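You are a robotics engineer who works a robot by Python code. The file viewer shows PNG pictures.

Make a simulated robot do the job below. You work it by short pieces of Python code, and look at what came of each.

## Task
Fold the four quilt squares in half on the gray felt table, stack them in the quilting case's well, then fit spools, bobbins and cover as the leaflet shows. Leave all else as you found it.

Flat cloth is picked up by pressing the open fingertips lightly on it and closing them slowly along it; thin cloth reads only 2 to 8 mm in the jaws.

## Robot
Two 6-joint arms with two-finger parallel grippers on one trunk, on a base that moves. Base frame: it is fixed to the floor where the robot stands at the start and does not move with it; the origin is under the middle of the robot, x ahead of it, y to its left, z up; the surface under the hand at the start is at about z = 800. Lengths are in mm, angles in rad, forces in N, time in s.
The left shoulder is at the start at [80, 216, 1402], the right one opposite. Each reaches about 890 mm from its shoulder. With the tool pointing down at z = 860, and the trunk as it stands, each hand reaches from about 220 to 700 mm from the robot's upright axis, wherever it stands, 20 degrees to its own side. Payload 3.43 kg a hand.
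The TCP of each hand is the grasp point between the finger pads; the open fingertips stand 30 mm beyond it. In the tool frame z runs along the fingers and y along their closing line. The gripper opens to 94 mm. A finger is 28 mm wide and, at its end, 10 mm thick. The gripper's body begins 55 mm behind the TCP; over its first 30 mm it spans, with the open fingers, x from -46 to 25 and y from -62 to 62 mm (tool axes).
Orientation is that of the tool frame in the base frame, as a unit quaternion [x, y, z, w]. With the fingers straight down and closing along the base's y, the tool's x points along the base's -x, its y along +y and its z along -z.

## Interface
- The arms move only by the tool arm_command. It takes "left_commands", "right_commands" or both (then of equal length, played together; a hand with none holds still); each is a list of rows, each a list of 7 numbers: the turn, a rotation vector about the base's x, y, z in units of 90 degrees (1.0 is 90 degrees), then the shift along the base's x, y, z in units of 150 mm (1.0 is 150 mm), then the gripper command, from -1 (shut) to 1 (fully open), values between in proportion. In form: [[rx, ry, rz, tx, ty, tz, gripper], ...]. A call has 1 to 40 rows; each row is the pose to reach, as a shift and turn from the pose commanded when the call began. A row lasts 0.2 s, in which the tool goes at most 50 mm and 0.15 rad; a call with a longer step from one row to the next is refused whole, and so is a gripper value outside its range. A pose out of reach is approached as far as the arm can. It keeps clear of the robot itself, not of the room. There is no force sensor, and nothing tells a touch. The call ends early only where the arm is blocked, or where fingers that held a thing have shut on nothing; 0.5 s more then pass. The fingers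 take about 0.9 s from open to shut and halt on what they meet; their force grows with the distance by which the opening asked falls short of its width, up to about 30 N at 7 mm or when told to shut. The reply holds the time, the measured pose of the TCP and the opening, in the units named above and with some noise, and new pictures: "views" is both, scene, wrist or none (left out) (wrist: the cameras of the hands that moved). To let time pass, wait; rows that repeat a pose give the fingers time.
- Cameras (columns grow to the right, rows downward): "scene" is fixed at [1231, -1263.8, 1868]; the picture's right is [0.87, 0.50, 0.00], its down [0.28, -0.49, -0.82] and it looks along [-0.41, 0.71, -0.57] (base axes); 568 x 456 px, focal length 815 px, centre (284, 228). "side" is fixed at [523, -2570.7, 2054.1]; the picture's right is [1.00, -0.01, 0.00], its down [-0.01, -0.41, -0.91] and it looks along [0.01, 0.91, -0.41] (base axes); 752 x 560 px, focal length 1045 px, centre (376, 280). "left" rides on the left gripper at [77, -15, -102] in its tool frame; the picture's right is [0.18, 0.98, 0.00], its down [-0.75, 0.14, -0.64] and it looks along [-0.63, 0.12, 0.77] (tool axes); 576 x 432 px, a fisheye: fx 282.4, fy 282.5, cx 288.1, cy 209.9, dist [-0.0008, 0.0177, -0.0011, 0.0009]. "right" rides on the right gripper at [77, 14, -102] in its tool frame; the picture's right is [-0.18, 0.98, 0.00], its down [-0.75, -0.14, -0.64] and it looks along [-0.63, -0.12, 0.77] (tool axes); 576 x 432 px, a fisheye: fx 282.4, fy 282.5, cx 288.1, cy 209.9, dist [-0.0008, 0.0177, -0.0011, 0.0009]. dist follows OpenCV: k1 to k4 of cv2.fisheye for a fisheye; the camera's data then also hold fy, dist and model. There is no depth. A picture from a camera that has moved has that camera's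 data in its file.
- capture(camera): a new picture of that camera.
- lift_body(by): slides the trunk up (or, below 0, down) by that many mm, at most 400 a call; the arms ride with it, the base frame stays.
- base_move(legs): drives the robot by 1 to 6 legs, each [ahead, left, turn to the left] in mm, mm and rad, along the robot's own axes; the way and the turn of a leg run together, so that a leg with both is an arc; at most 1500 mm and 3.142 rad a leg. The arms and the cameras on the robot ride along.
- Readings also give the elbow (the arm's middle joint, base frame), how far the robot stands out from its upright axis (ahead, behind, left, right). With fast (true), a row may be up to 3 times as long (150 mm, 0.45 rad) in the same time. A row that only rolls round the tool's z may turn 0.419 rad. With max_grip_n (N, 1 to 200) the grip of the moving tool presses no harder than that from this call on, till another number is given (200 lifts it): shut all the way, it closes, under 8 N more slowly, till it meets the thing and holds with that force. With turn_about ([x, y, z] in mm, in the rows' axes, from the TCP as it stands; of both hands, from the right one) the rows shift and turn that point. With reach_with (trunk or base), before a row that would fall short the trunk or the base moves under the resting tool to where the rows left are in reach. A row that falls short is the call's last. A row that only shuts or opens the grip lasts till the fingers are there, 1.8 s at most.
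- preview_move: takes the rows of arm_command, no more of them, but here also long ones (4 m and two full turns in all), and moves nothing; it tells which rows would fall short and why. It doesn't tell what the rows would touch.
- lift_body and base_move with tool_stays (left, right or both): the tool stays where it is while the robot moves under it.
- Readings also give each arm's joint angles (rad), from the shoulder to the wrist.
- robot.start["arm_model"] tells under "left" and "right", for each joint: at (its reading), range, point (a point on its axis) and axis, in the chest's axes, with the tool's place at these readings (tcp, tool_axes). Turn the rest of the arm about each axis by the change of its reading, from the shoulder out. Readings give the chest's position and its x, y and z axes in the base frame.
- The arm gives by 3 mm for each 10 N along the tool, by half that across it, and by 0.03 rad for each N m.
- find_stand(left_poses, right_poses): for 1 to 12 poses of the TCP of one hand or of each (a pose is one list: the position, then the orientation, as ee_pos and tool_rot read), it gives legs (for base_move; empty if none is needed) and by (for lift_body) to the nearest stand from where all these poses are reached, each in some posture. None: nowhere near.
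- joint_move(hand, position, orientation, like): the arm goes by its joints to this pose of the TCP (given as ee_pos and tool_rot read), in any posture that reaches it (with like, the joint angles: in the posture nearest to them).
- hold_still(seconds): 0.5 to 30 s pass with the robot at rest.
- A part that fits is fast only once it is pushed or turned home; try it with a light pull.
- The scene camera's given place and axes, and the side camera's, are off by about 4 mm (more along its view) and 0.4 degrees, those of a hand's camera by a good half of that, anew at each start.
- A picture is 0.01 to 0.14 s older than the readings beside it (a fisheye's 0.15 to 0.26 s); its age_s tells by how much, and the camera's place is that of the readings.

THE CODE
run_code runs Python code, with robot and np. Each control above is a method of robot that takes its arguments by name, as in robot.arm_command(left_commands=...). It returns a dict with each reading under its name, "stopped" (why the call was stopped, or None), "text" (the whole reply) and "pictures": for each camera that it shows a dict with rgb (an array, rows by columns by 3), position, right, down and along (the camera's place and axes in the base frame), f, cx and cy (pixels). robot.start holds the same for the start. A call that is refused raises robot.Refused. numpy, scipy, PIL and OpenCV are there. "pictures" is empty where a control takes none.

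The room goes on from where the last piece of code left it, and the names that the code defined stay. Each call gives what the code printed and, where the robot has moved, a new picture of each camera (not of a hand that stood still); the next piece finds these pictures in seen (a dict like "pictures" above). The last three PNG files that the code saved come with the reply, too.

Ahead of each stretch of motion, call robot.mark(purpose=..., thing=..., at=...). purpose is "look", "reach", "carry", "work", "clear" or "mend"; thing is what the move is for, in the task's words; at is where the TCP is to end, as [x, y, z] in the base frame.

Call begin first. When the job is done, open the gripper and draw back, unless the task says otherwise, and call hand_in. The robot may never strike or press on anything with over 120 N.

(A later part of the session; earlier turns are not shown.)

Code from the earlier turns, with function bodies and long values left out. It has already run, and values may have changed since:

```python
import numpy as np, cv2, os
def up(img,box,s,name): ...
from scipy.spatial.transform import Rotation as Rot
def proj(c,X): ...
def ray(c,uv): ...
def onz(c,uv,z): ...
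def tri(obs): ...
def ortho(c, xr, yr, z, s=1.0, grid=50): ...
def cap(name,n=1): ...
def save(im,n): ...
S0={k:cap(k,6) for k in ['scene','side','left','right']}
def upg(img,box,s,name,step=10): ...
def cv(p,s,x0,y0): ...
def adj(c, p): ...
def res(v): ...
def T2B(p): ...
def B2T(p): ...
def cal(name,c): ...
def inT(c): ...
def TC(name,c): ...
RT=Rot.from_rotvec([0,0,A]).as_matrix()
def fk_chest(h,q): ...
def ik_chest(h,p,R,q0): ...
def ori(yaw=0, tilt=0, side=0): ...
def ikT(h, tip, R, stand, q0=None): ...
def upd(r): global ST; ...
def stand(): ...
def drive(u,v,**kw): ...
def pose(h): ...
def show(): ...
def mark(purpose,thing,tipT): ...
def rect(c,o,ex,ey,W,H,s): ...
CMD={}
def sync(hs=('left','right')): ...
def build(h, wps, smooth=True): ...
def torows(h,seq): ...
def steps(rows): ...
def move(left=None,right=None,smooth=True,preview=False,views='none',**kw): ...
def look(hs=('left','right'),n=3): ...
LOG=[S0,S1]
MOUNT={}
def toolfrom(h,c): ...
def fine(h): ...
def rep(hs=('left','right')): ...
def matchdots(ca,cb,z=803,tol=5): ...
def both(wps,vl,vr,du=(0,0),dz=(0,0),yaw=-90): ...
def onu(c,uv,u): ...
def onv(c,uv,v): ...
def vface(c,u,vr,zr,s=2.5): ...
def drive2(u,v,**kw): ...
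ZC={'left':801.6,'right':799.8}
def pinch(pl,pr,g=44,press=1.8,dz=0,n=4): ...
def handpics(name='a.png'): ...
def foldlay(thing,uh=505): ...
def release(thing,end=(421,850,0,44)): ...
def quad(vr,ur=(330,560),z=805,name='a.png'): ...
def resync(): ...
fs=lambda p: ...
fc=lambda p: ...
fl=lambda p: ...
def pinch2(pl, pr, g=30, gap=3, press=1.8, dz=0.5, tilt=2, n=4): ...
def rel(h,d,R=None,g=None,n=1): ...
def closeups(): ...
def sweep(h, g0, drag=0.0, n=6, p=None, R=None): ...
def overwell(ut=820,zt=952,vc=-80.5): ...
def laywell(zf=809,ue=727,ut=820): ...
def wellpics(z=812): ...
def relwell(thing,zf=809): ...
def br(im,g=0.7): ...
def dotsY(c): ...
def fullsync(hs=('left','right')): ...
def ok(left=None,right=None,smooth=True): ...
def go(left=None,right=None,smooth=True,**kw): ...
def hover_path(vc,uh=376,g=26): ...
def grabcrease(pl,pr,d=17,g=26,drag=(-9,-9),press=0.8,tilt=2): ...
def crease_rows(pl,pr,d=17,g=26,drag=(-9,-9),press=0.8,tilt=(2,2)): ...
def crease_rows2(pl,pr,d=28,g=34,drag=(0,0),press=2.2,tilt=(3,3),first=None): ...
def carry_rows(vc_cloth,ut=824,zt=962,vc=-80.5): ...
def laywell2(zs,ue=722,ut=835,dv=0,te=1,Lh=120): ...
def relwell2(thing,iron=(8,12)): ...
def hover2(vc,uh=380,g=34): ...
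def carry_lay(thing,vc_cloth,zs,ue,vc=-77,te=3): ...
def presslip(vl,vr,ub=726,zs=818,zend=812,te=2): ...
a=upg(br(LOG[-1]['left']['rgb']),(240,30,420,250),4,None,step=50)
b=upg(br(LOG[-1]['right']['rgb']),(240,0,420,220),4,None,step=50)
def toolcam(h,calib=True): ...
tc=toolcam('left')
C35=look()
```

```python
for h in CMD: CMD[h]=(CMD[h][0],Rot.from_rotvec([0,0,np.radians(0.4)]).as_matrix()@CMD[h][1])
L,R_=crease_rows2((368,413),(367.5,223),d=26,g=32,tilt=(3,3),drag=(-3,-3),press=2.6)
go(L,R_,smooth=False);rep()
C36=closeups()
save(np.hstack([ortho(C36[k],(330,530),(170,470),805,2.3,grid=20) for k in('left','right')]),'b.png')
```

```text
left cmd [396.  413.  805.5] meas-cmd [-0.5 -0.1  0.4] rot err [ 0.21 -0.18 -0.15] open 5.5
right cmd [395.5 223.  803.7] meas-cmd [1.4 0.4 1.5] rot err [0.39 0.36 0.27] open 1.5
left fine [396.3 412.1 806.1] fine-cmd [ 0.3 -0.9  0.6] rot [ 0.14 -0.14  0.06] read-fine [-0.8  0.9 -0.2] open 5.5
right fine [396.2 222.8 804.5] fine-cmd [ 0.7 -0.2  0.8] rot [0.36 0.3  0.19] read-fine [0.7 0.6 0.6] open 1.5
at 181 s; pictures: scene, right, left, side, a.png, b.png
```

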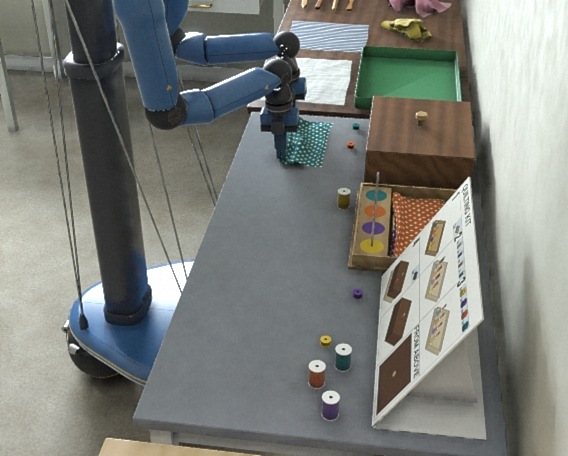

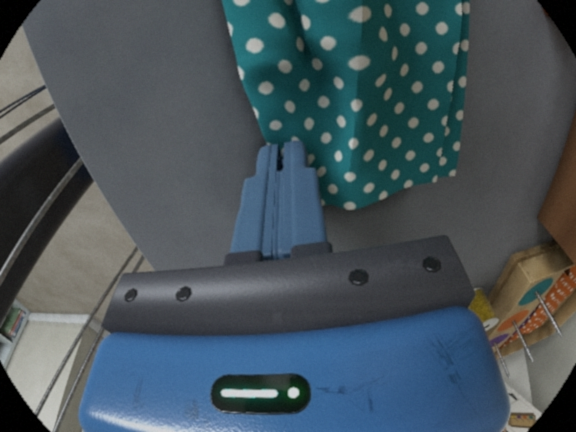

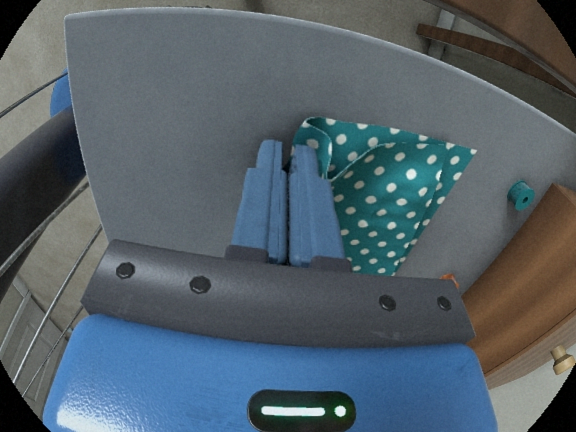

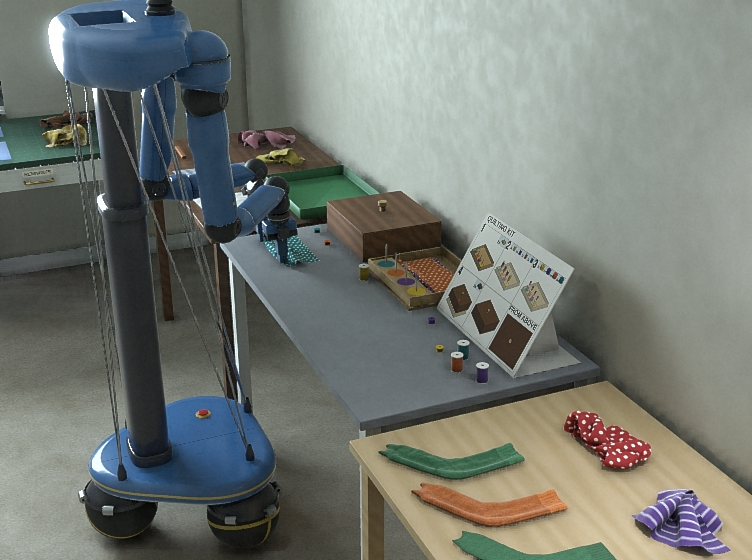

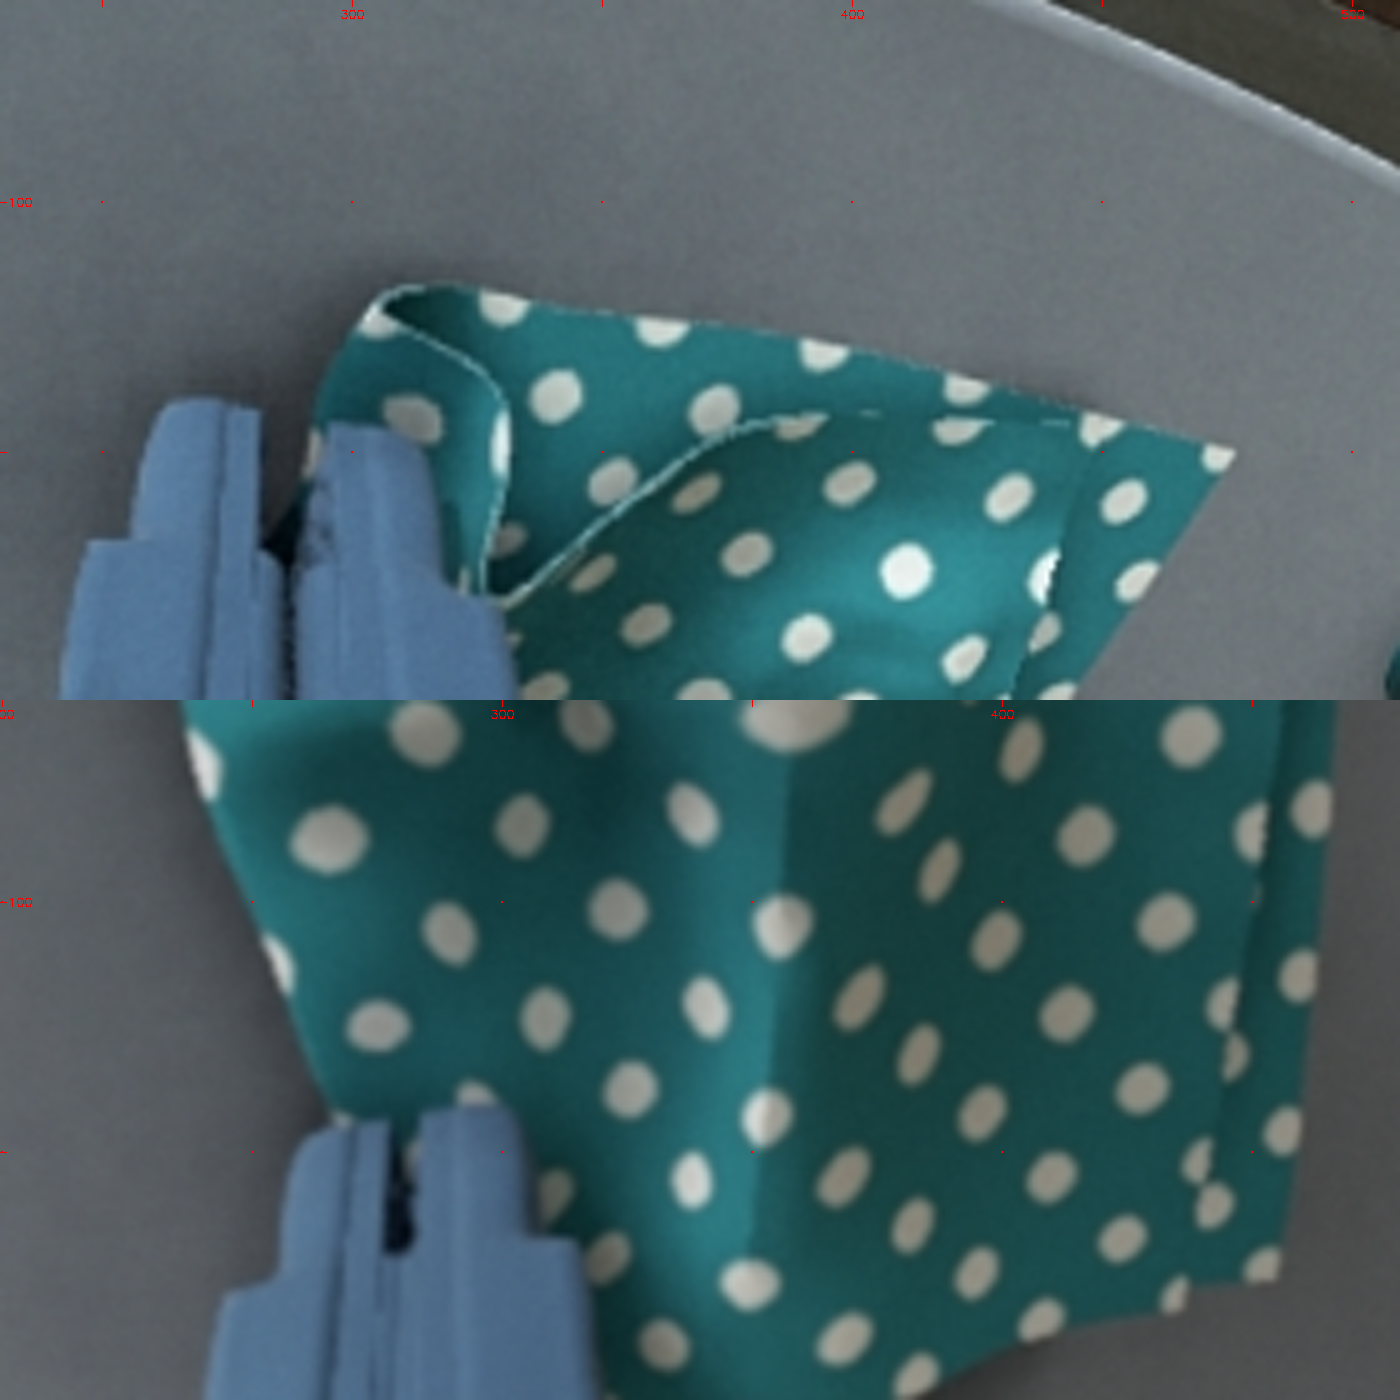

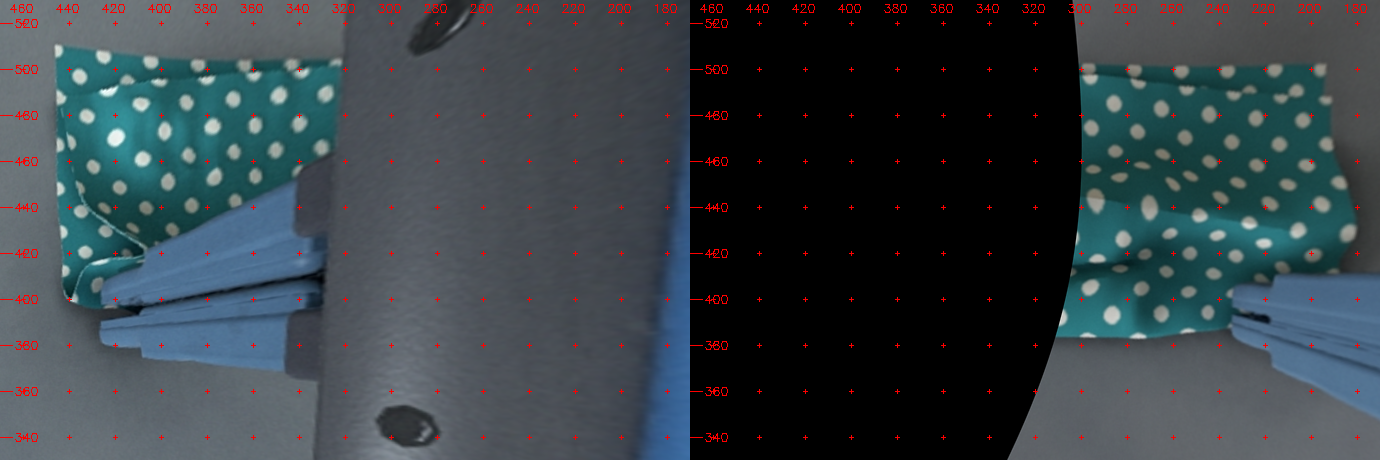

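```python
C37=look(('left','right','scene','side'),n=5)
a=upg(br(LOG[-1]['left']['rgb']),(250,100,370,230),6,None,step=50);b=upg(br(LOG[-1]['right']['rgb']),(230,100,350,230),6,None,step=50)
save(np.hstack([a,b]),'a.png')
a=upg(br(LOG[-1]['scene']['rgb']),(255,105,345,175),8,None,step=50);b=upg(br(LOG[-1]['side']['rgb']),(245,210,335,280),8,None,step=50)
save(np.hstack([a,b]),'b.png')
```

```text
at 181 s; pictures: a.png, b.png
```

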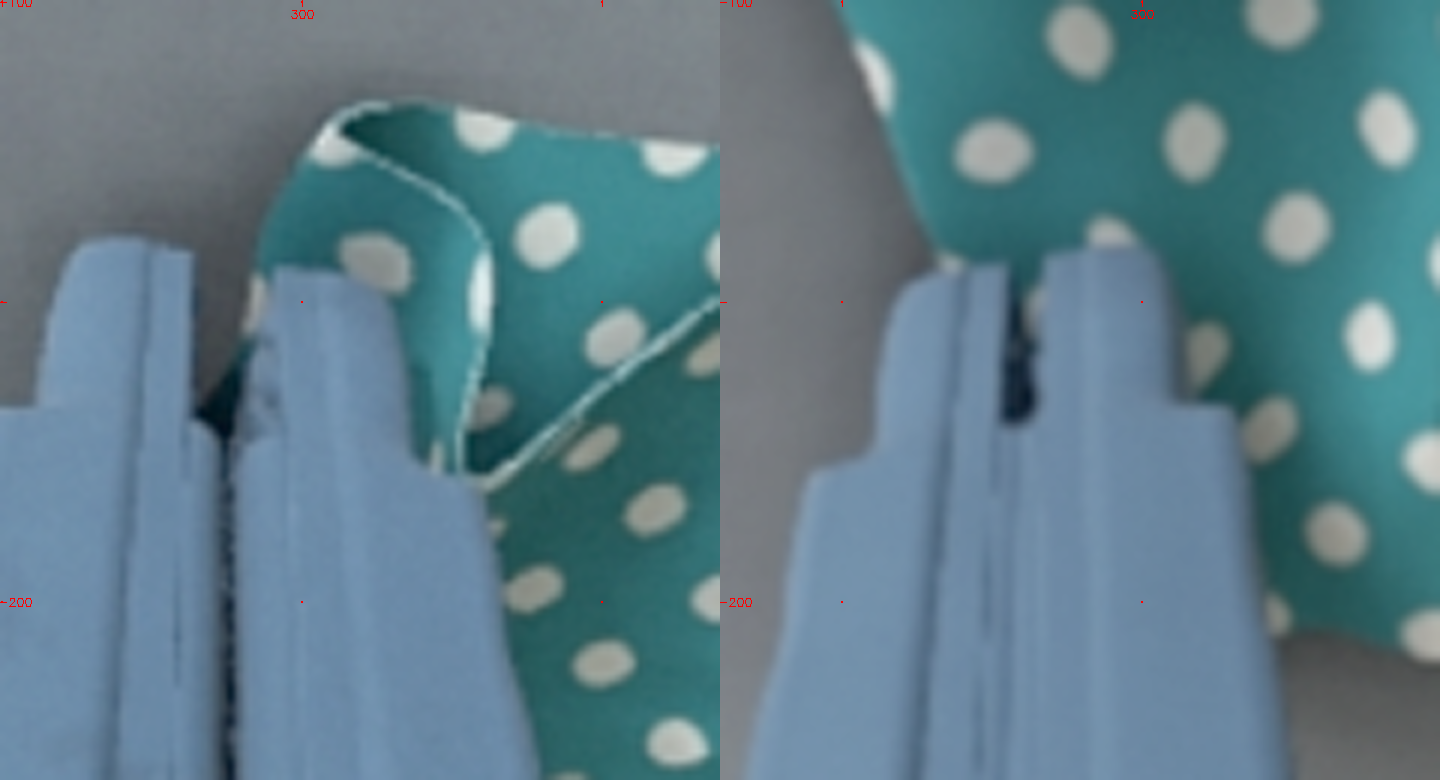

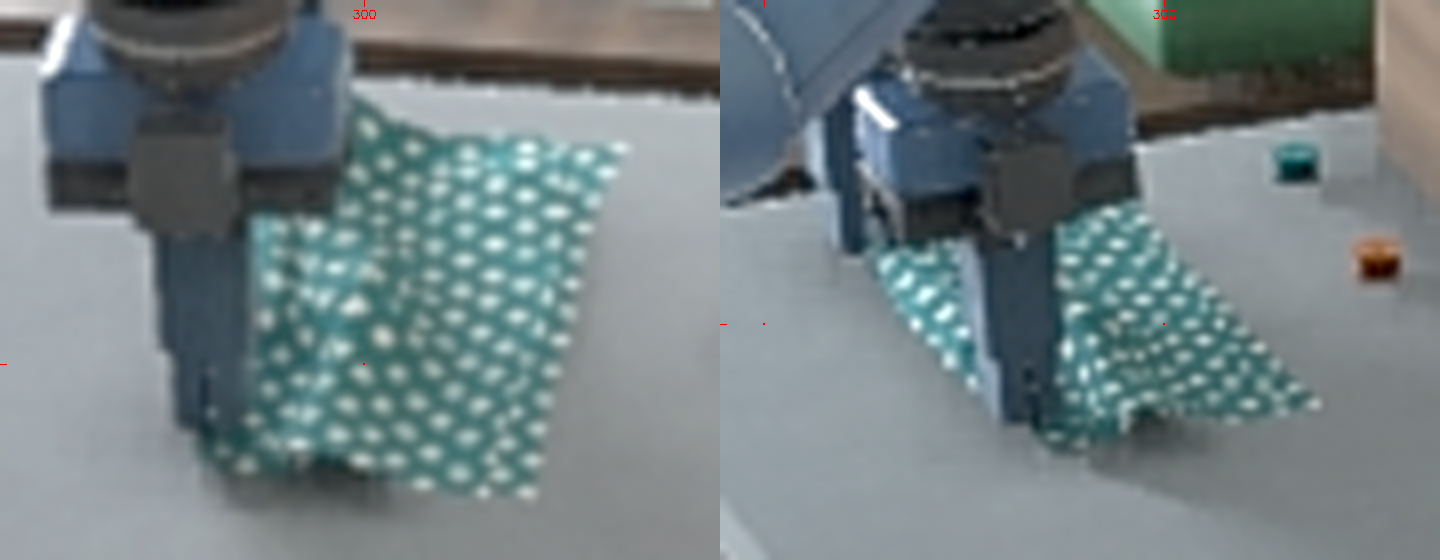

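```python
mark('mend','folded teal quilt square',(410,413,832))
go([rel('left',(1,0,2),g=16,n=1),rel('left',(5,0,6),g=36,n=2),rel('left',(8,0,30),g=40,n=3)],[rel('right',(1,0,2),g=16,n=1),rel('right',(5,0,6),g=36,n=2),rel('right',(8,0,32),g=40,n=3)]);rep()
C38=look(('left','right','scene','side'),n=4)
a=upg(br(LOG[-1]['left']['rgb']),(230,60,490,260),3,None,step=50);b=upg(br(LOG[-1]['right']['rgb']),(200,0,460,200),3,None,step=50)
save(np.hstack([a,b]),'a.png')
save(np.hstack([ortho(C38[k],(330,530),(170,470),805,2.3,grid=20) for k in('left','right')]),'b.png')
a=upg(br(LOG[-1]['scene']['rgb']),(255,105,345,175),8,None,step=50);b=upg(br(LOG[-1]['side']['rgb']),(245,210,335,280),8,None,step=50)
save(np.hstack([a,b]),'c.png')
```

```text
left cmd [404.  413.  835.5] meas-cmd [-0.9  0.2  0.2] rot err [ 0.14  0.33 -0.08] open 40.2
right cmd [403.5 223.  835.7] meas-cmd [1.9 0.4 0.7] rot err [0.2  0.23 0.27] open 40.5
left fine [404.1 412.2 835.9] fine-cmd [ 0.1 -0.8  0.5] rot [0.05 0.28 0.09] read-fine [-1.   1.  -0.3] open 40.2
right fine [404.7 222.7 835.7] fine-cmd [ 1.2 -0.3  0. ] rot [0.13 0.22 0.21] read-fine [0.8 0.8 0.7] open 40.5
at 183 s; pictures: scene, right, left, side, a.png, b.png, c.png
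```

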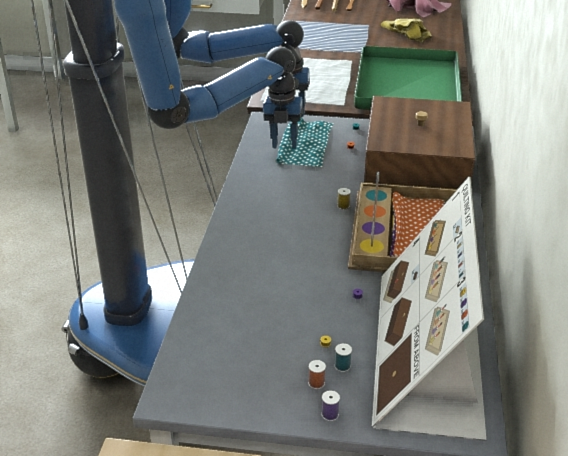

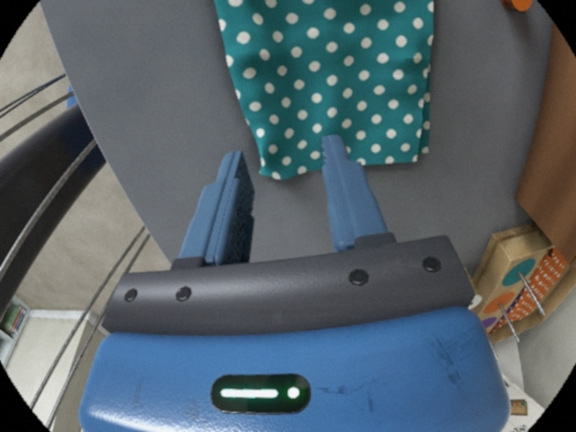

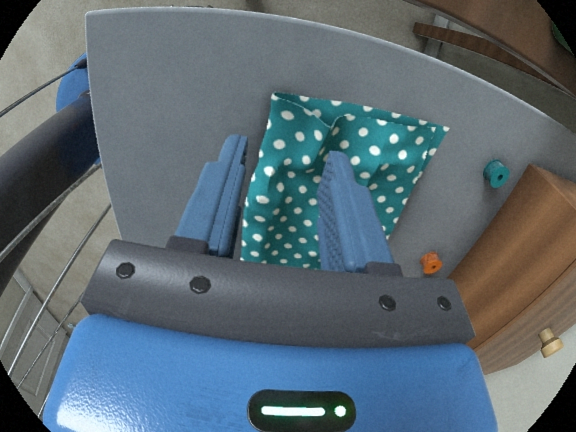

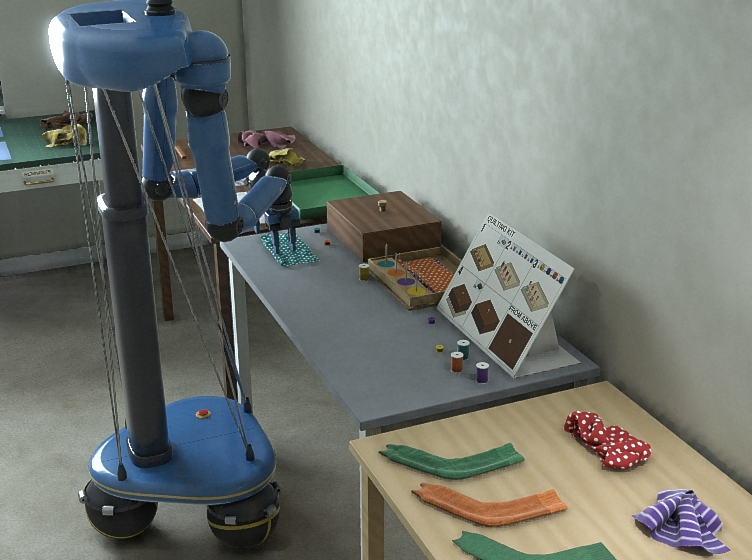

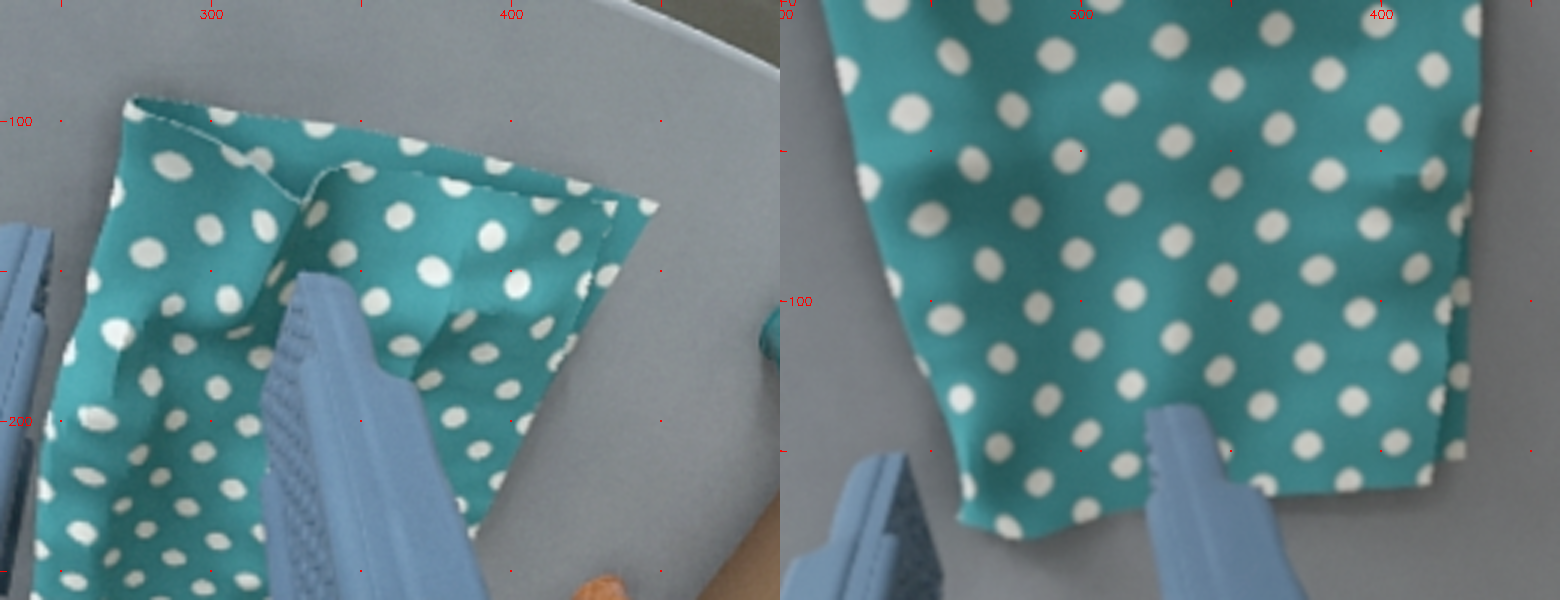

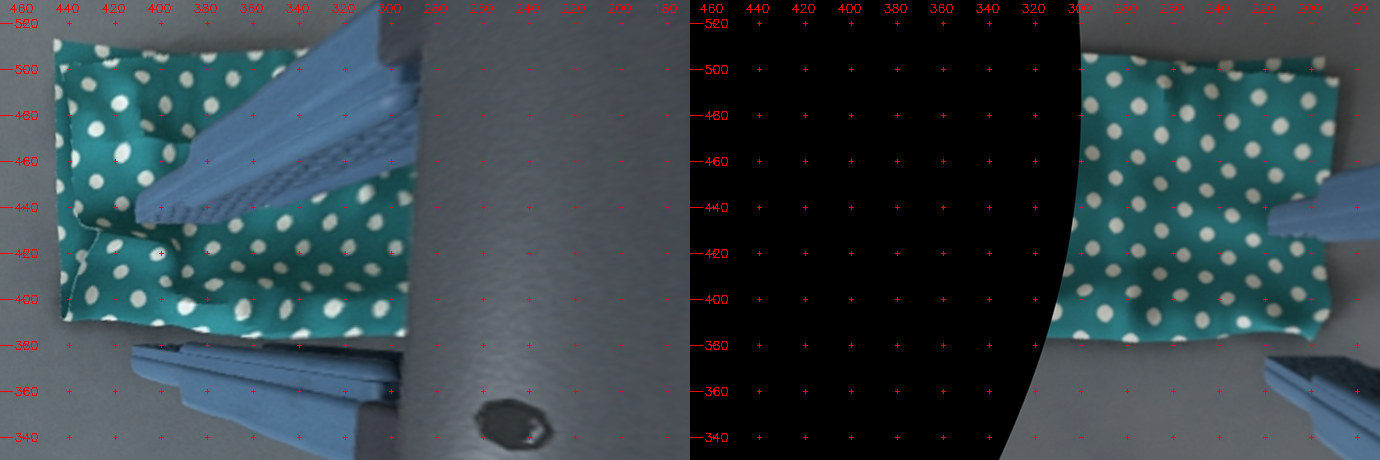

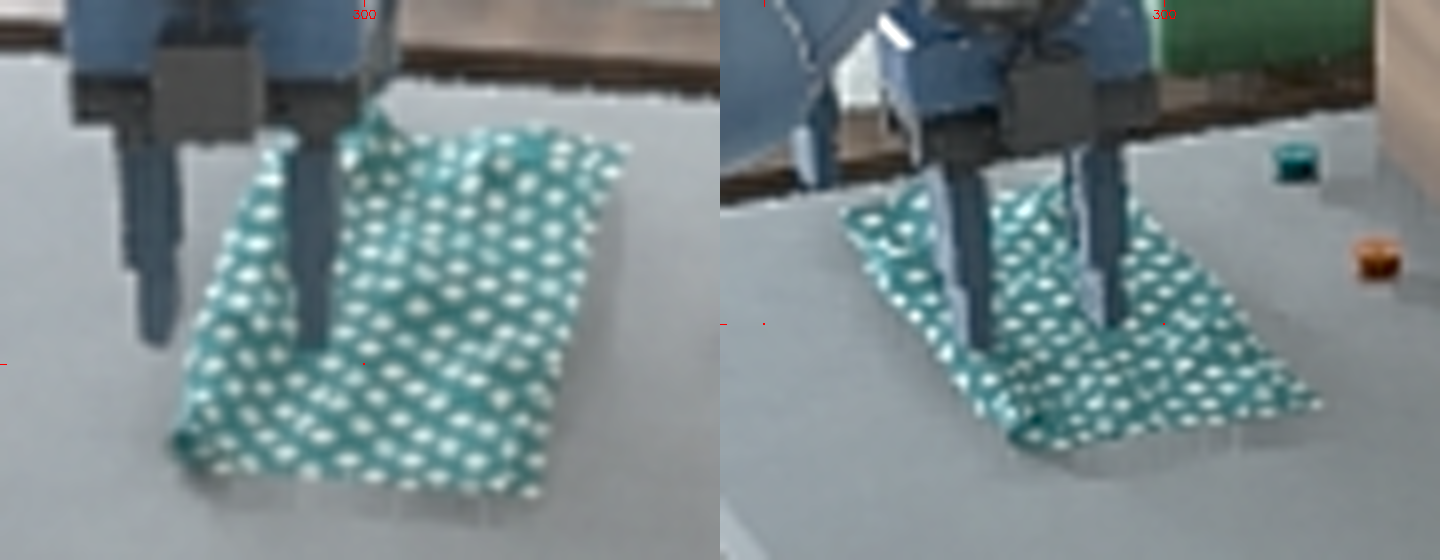

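```python
def crease_rows3(pl,pr,d=(30,30),g=38,drag=(2,2),press=2.6,tilt=(2.2,2.2),n=7):
    yaw=-90-np.degrees(np.arctan2(pl[0]-pr[0],pl[1]-pr[1]));W={}
    for h,p,dd,dr,t in(('left',pl,d[0],drag[0],tilt[0]),('right',pr,d[1],drag[1],tilt[1])):
        R=ori(yaw,t);z=ZC[h];u=p[0]+dd-g/2;P=np.array([u,p[1],z-press])
        W[h]=[(P+[0,0,16],R,g,2),(P+[0,0,7],R,g,1),(P,R,g,2),(P-[0,0,0.05],R,g,1)]+sweep(h,g,dr,n=n,p=P,R=R)
        q=np.array(W[h][-1][0]);W[h]+=[(q+[0,0,0.3],None,0,2),(q+[0,0,1.6],None,0,2),(q+[0,0,press+4],None,0,2)]
    return W['left'],W['right']
L,R_=crease_rows3((388,410),(384.5,222),d=(29,28))
go(L,R_,smooth=False);rep()
C39=closeups()
save(np.hstack([ortho(C39[k],(330,530),(170,470),805,2.3,grid=20) for k in('left','right')]),'b.png')
```

```text
left cmd [414.  410.  805.4] meas-cmd [-0.1  0.3  1. ] rot err [ 0.15  0.1  -0.15] open 2.0
right cmd [409.5 222.  803.6] meas-cmd [1.6 0.8 0.7] rot err [ 0.37 -0.03  0.1 ] open 2.0
left fine [414.8 409.5 806.6] fine-cmd [ 0.8 -0.5  1.2] rot [0.12 0.11 0.03] read-fine [-0.9  0.8 -0.2] open 2.0
right fine [410.4 222.2 803.6] fine-cmd [ 0.9  0.2 -0. ] rot [0.3  0.03 0.13] read-fine [0.7 0.7 0.7] open 2.0
at 188 s; pictures: scene, right, left, side, a.png, b.png
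```

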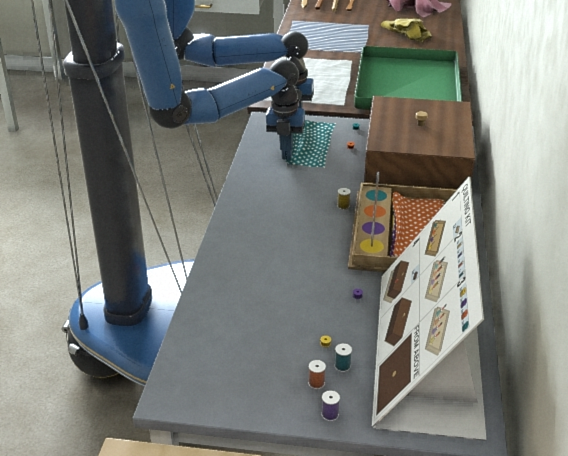

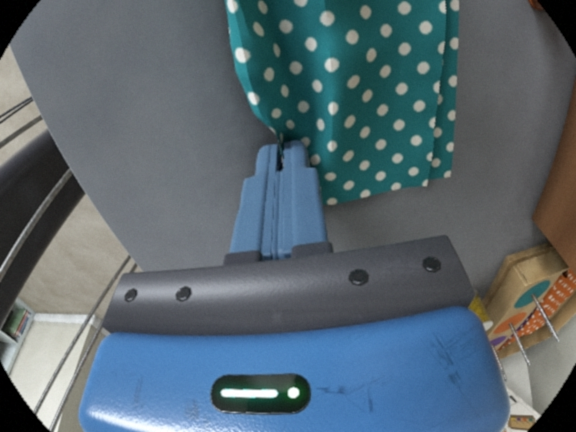

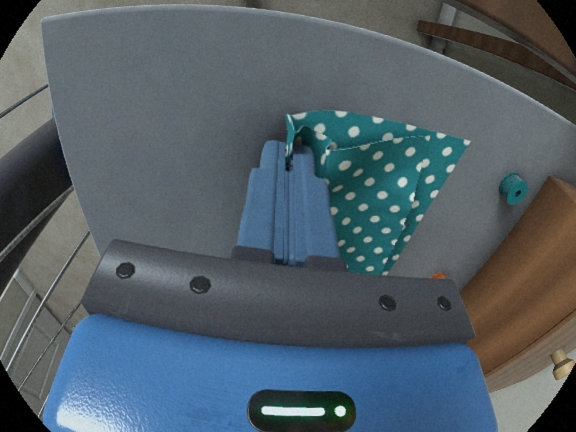

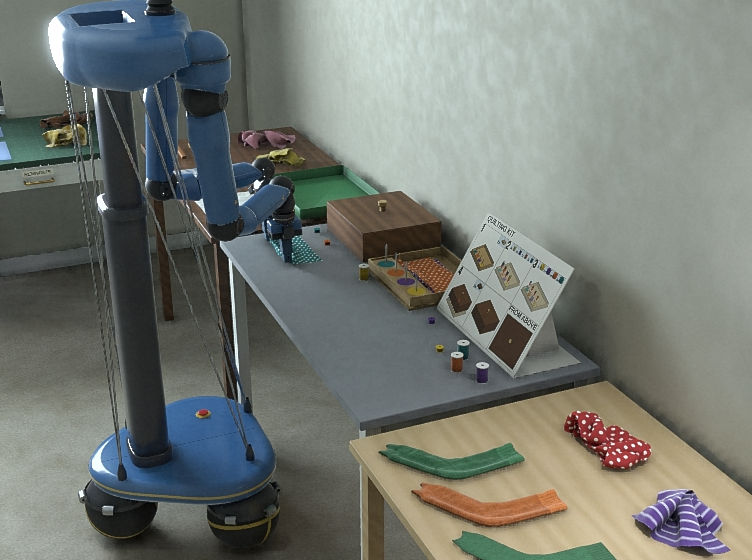

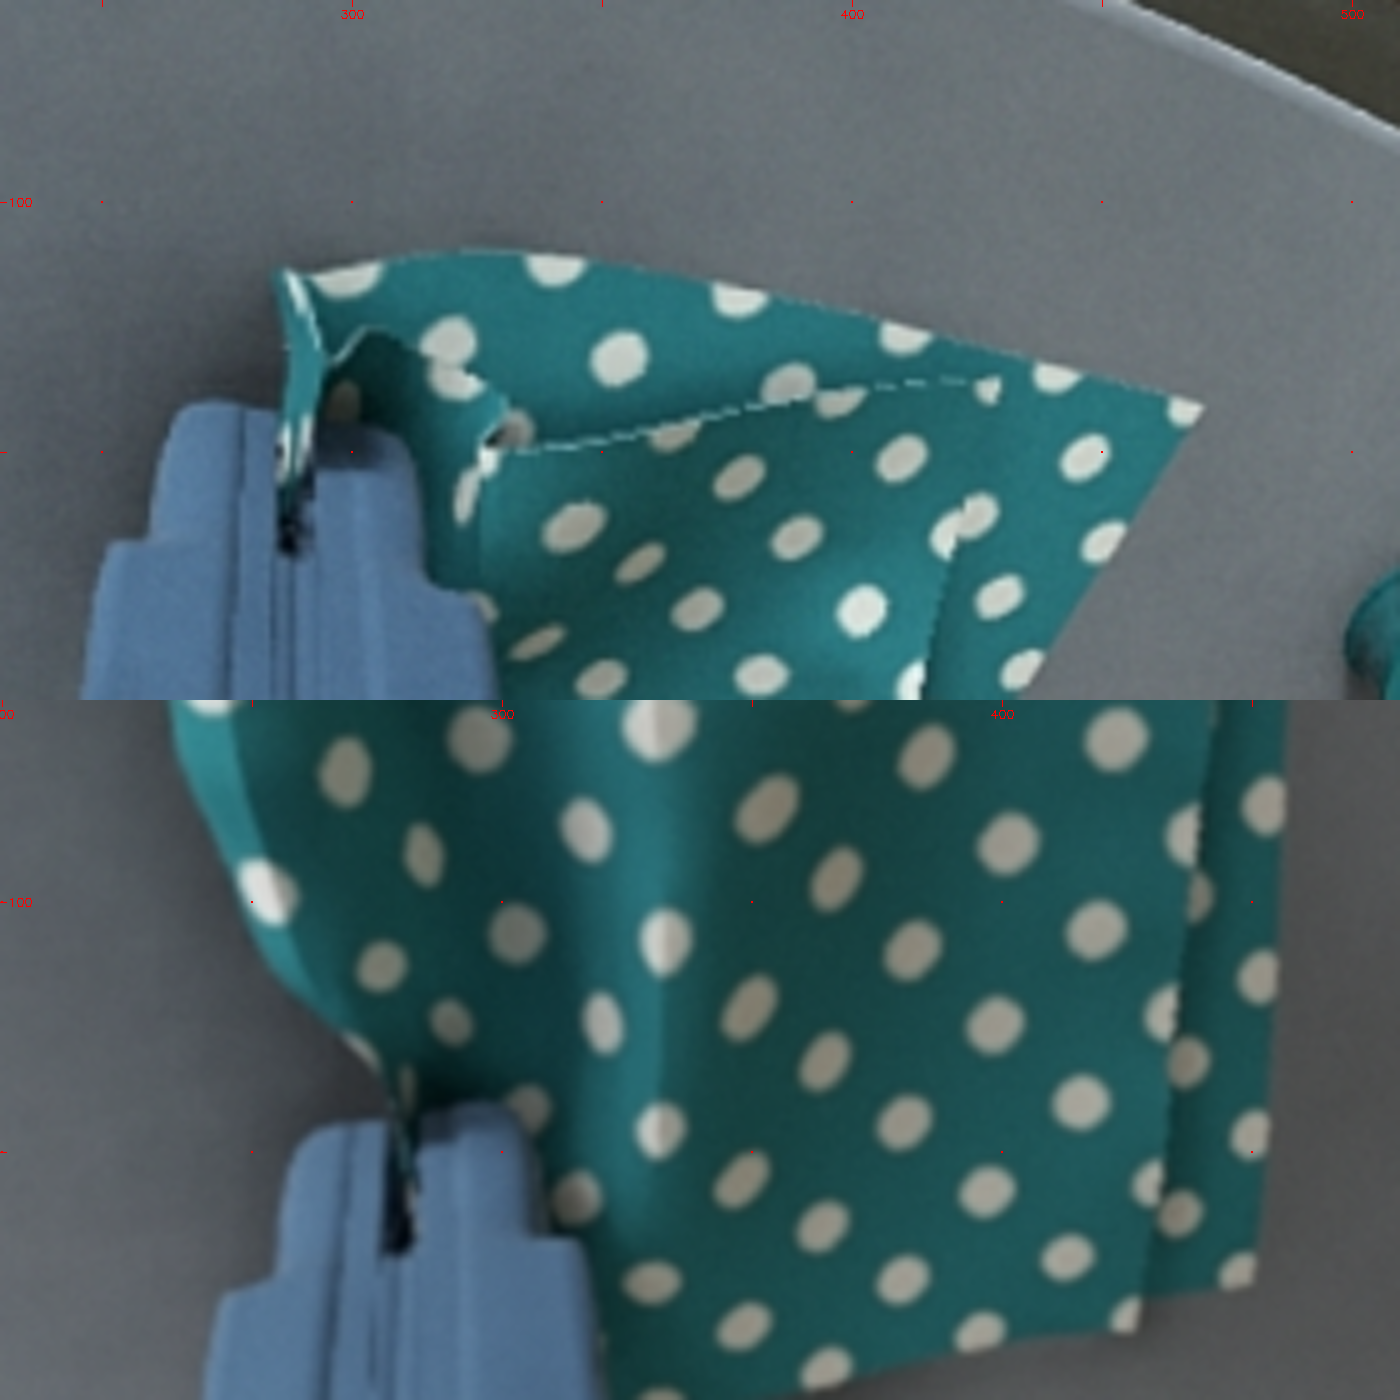

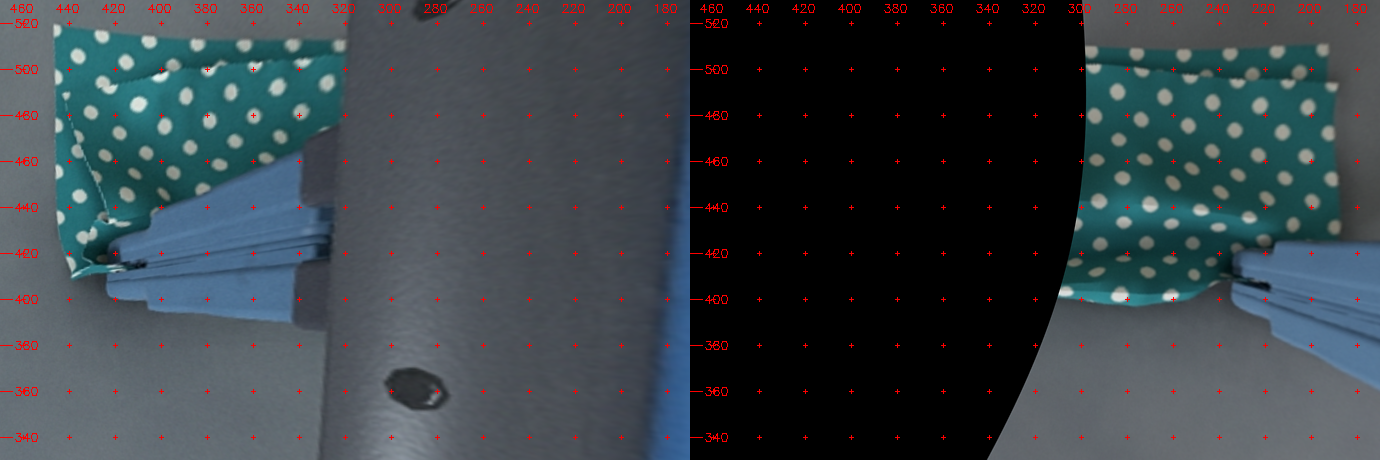

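```python
mark('carry','folded teal quilt square',(728,15,829))
W=np.linalg.norm((CMD['left'][0]-CMD['right'][0])[:2])
L,R_=both([(418,835,3,0,2),(452,920,10,0,4),(490,990,18,0,4)],316+W/2,316-W/2,dz=(0.8,-0.5))
L[0]=((L[0][0][0]+2,)+L[0][0][1:],)+L[0][1:];R_[0]=((R_[0][0][0]-2,)+R_[0][0][1:],)+R_[0][1:]
go(L,R_);rep()
C40=look(('left','right','scene','side'))
a=upg(br(LOG[-1]['left']['rgb']),(220,30,350,180),4.5,None,step=50);b=upg(br(LOG[-1]['side']['rgb']),(270,160,335,235),9,None,step=50);c=upg(br(LOG[-1]['scene']['rgb']),(290,65,355,140),9,None,step=50)
save(np.hstack([a,b,c]),'a.png')
```

```text
left cmd [490.  410.  990.8] meas-cmd [-0.2  0.6  1. ] rot err [ 0.33  0.03 -0.07] open 2.0
right cmd [490.  222.  989.5] meas-cmd [2.2 0.4 0.9] rot err [-0.04  0.09  0.29] open 2.0
left fine [490.5 409.7 992. ] fine-cmd [ 0.5 -0.3  1.2] rot [ 0.24 -0.02  0.1 ] read-fine [-0.7  0.9 -0.2] open 2.0
right fine [491.2 221.7 989.6] fine-cmd [ 1.2 -0.3  0.1] rot [-0.02  0.11  0.29] read-fine [1.  0.7 0.7] open 2.0
at 192 s; pictures: scene, right, left, side, a.png
```

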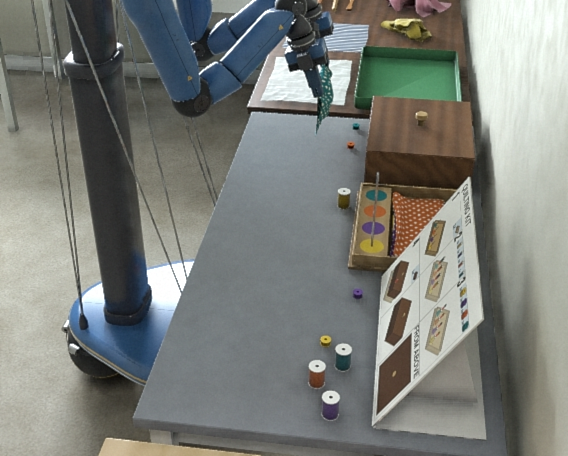

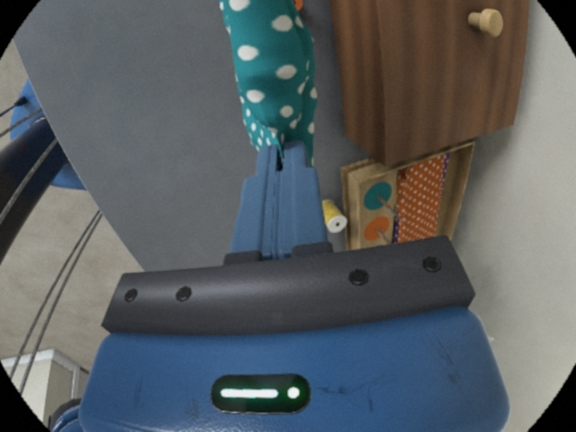

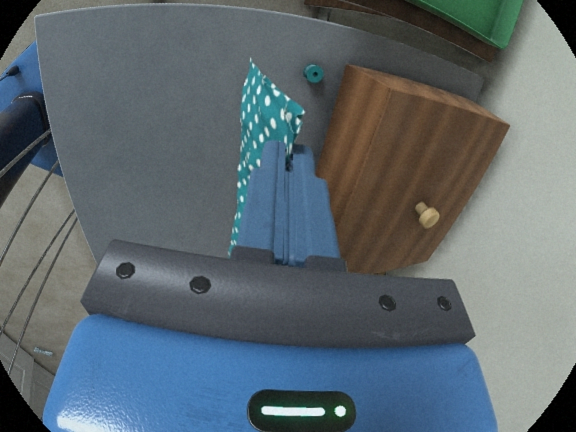

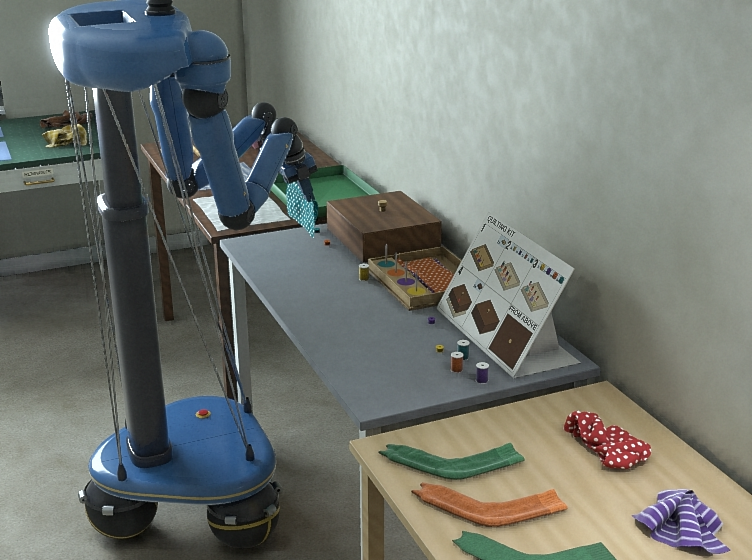

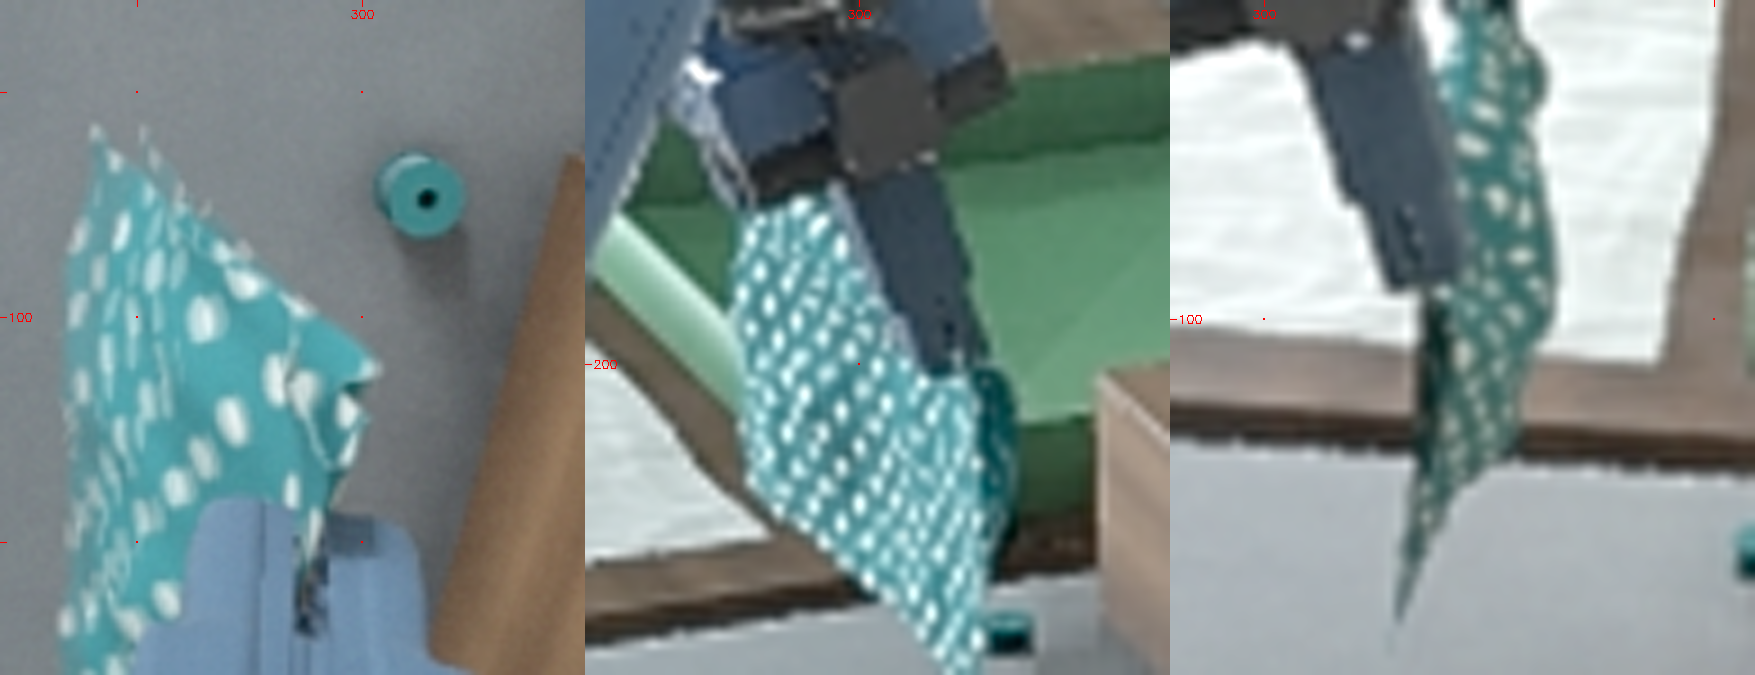

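```python
drive2(88,-68);resync();rep()
def over_lay(vc_off,zs,ue,te,vc=-79,ut=834,Lh=116):
    pl,pr=CMD['left'][0],CMD['right'][0];W=np.linalg.norm((pl-pr)[:2]);u0=(pl[0]+pr[0])/2;v0=(pl[1]+pr[1])/2;v1=vc+vc_off
    pts=[(u0+30,1020,20,0.4,3),(625,1042,21,0.9,3),(735,1040,21,1,3),(ut-8,1000,19,1,3),(ut,zs+Lh+30,17,1,3),(ut,zs+Lh+14,17,1,2),(ut-2,zs+Lh,16,1,2),(ut-16,zs+Lh-13,15,1,2),(ue+58,zs+88,14,1,2),(ue+27,zs+59,12,1,2),(ue+7,zs+30,te+1,1,2),(ue,zs+6,te,1,3)]
    L=[((u,v0+f*(v1-v0)+W/2,z),ori(-90,t),0,n) for u,z,t,f,n in pts]
    R=[((u,v0+f*(v1-v0)-W/2,z-.5),ori(-90,t),0,n) for u,z,t,f,n in pts]
    return L,R
L,R_=over_lay(-1.5,822,727,9)
go(L,R_);rep()
C41=wellpics(824)
```

```text
stand (array([  93.59,  -69.74, 1402.2 ]), np.float64(0.28805823058902513))
left fine [527.3 169.4 991.2] fine-cmd [0.  0.  0.4] rot [ 0.17 -0.01  0.09] read-fine [-0.4 -1.6  0.2] open 2.0
right fine [530.1 -18.4 989.4] fine-cmd [ 0.   0.  -0.1] rot [-0.06  0.14  0.3 ] read-fine [ 1.1 -1.9  0.7] open 2.0
left cmd [727.   13.4 828. ] meas-cmd [-0.6 -0.1  0.6] rot err [ 0.28 -0.22 -0.06] open 2.0
right cmd [ 727.  -174.4  827.5] meas-cmd [ 1.  -0.5  0.7] rot err [-0.08  0.26  0.39] open 2.0
left fine [727.1  12.5 829. ] fine-cmd [ 0.1 -0.9  1. ] rot [ 0.28 -0.16  0.19] read-fine [-0.7  0.8 -0.4] open 2.0
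right fine [ 727.1 -175.6  827.5] fine-cmd [ 0.1 -1.2  0. ] rot [-0.07  0.31  0.38] read-fine [0.9 0.6 0.7] open 2.0
at 201 s; pictures: scene, right, left, side, a.png
```

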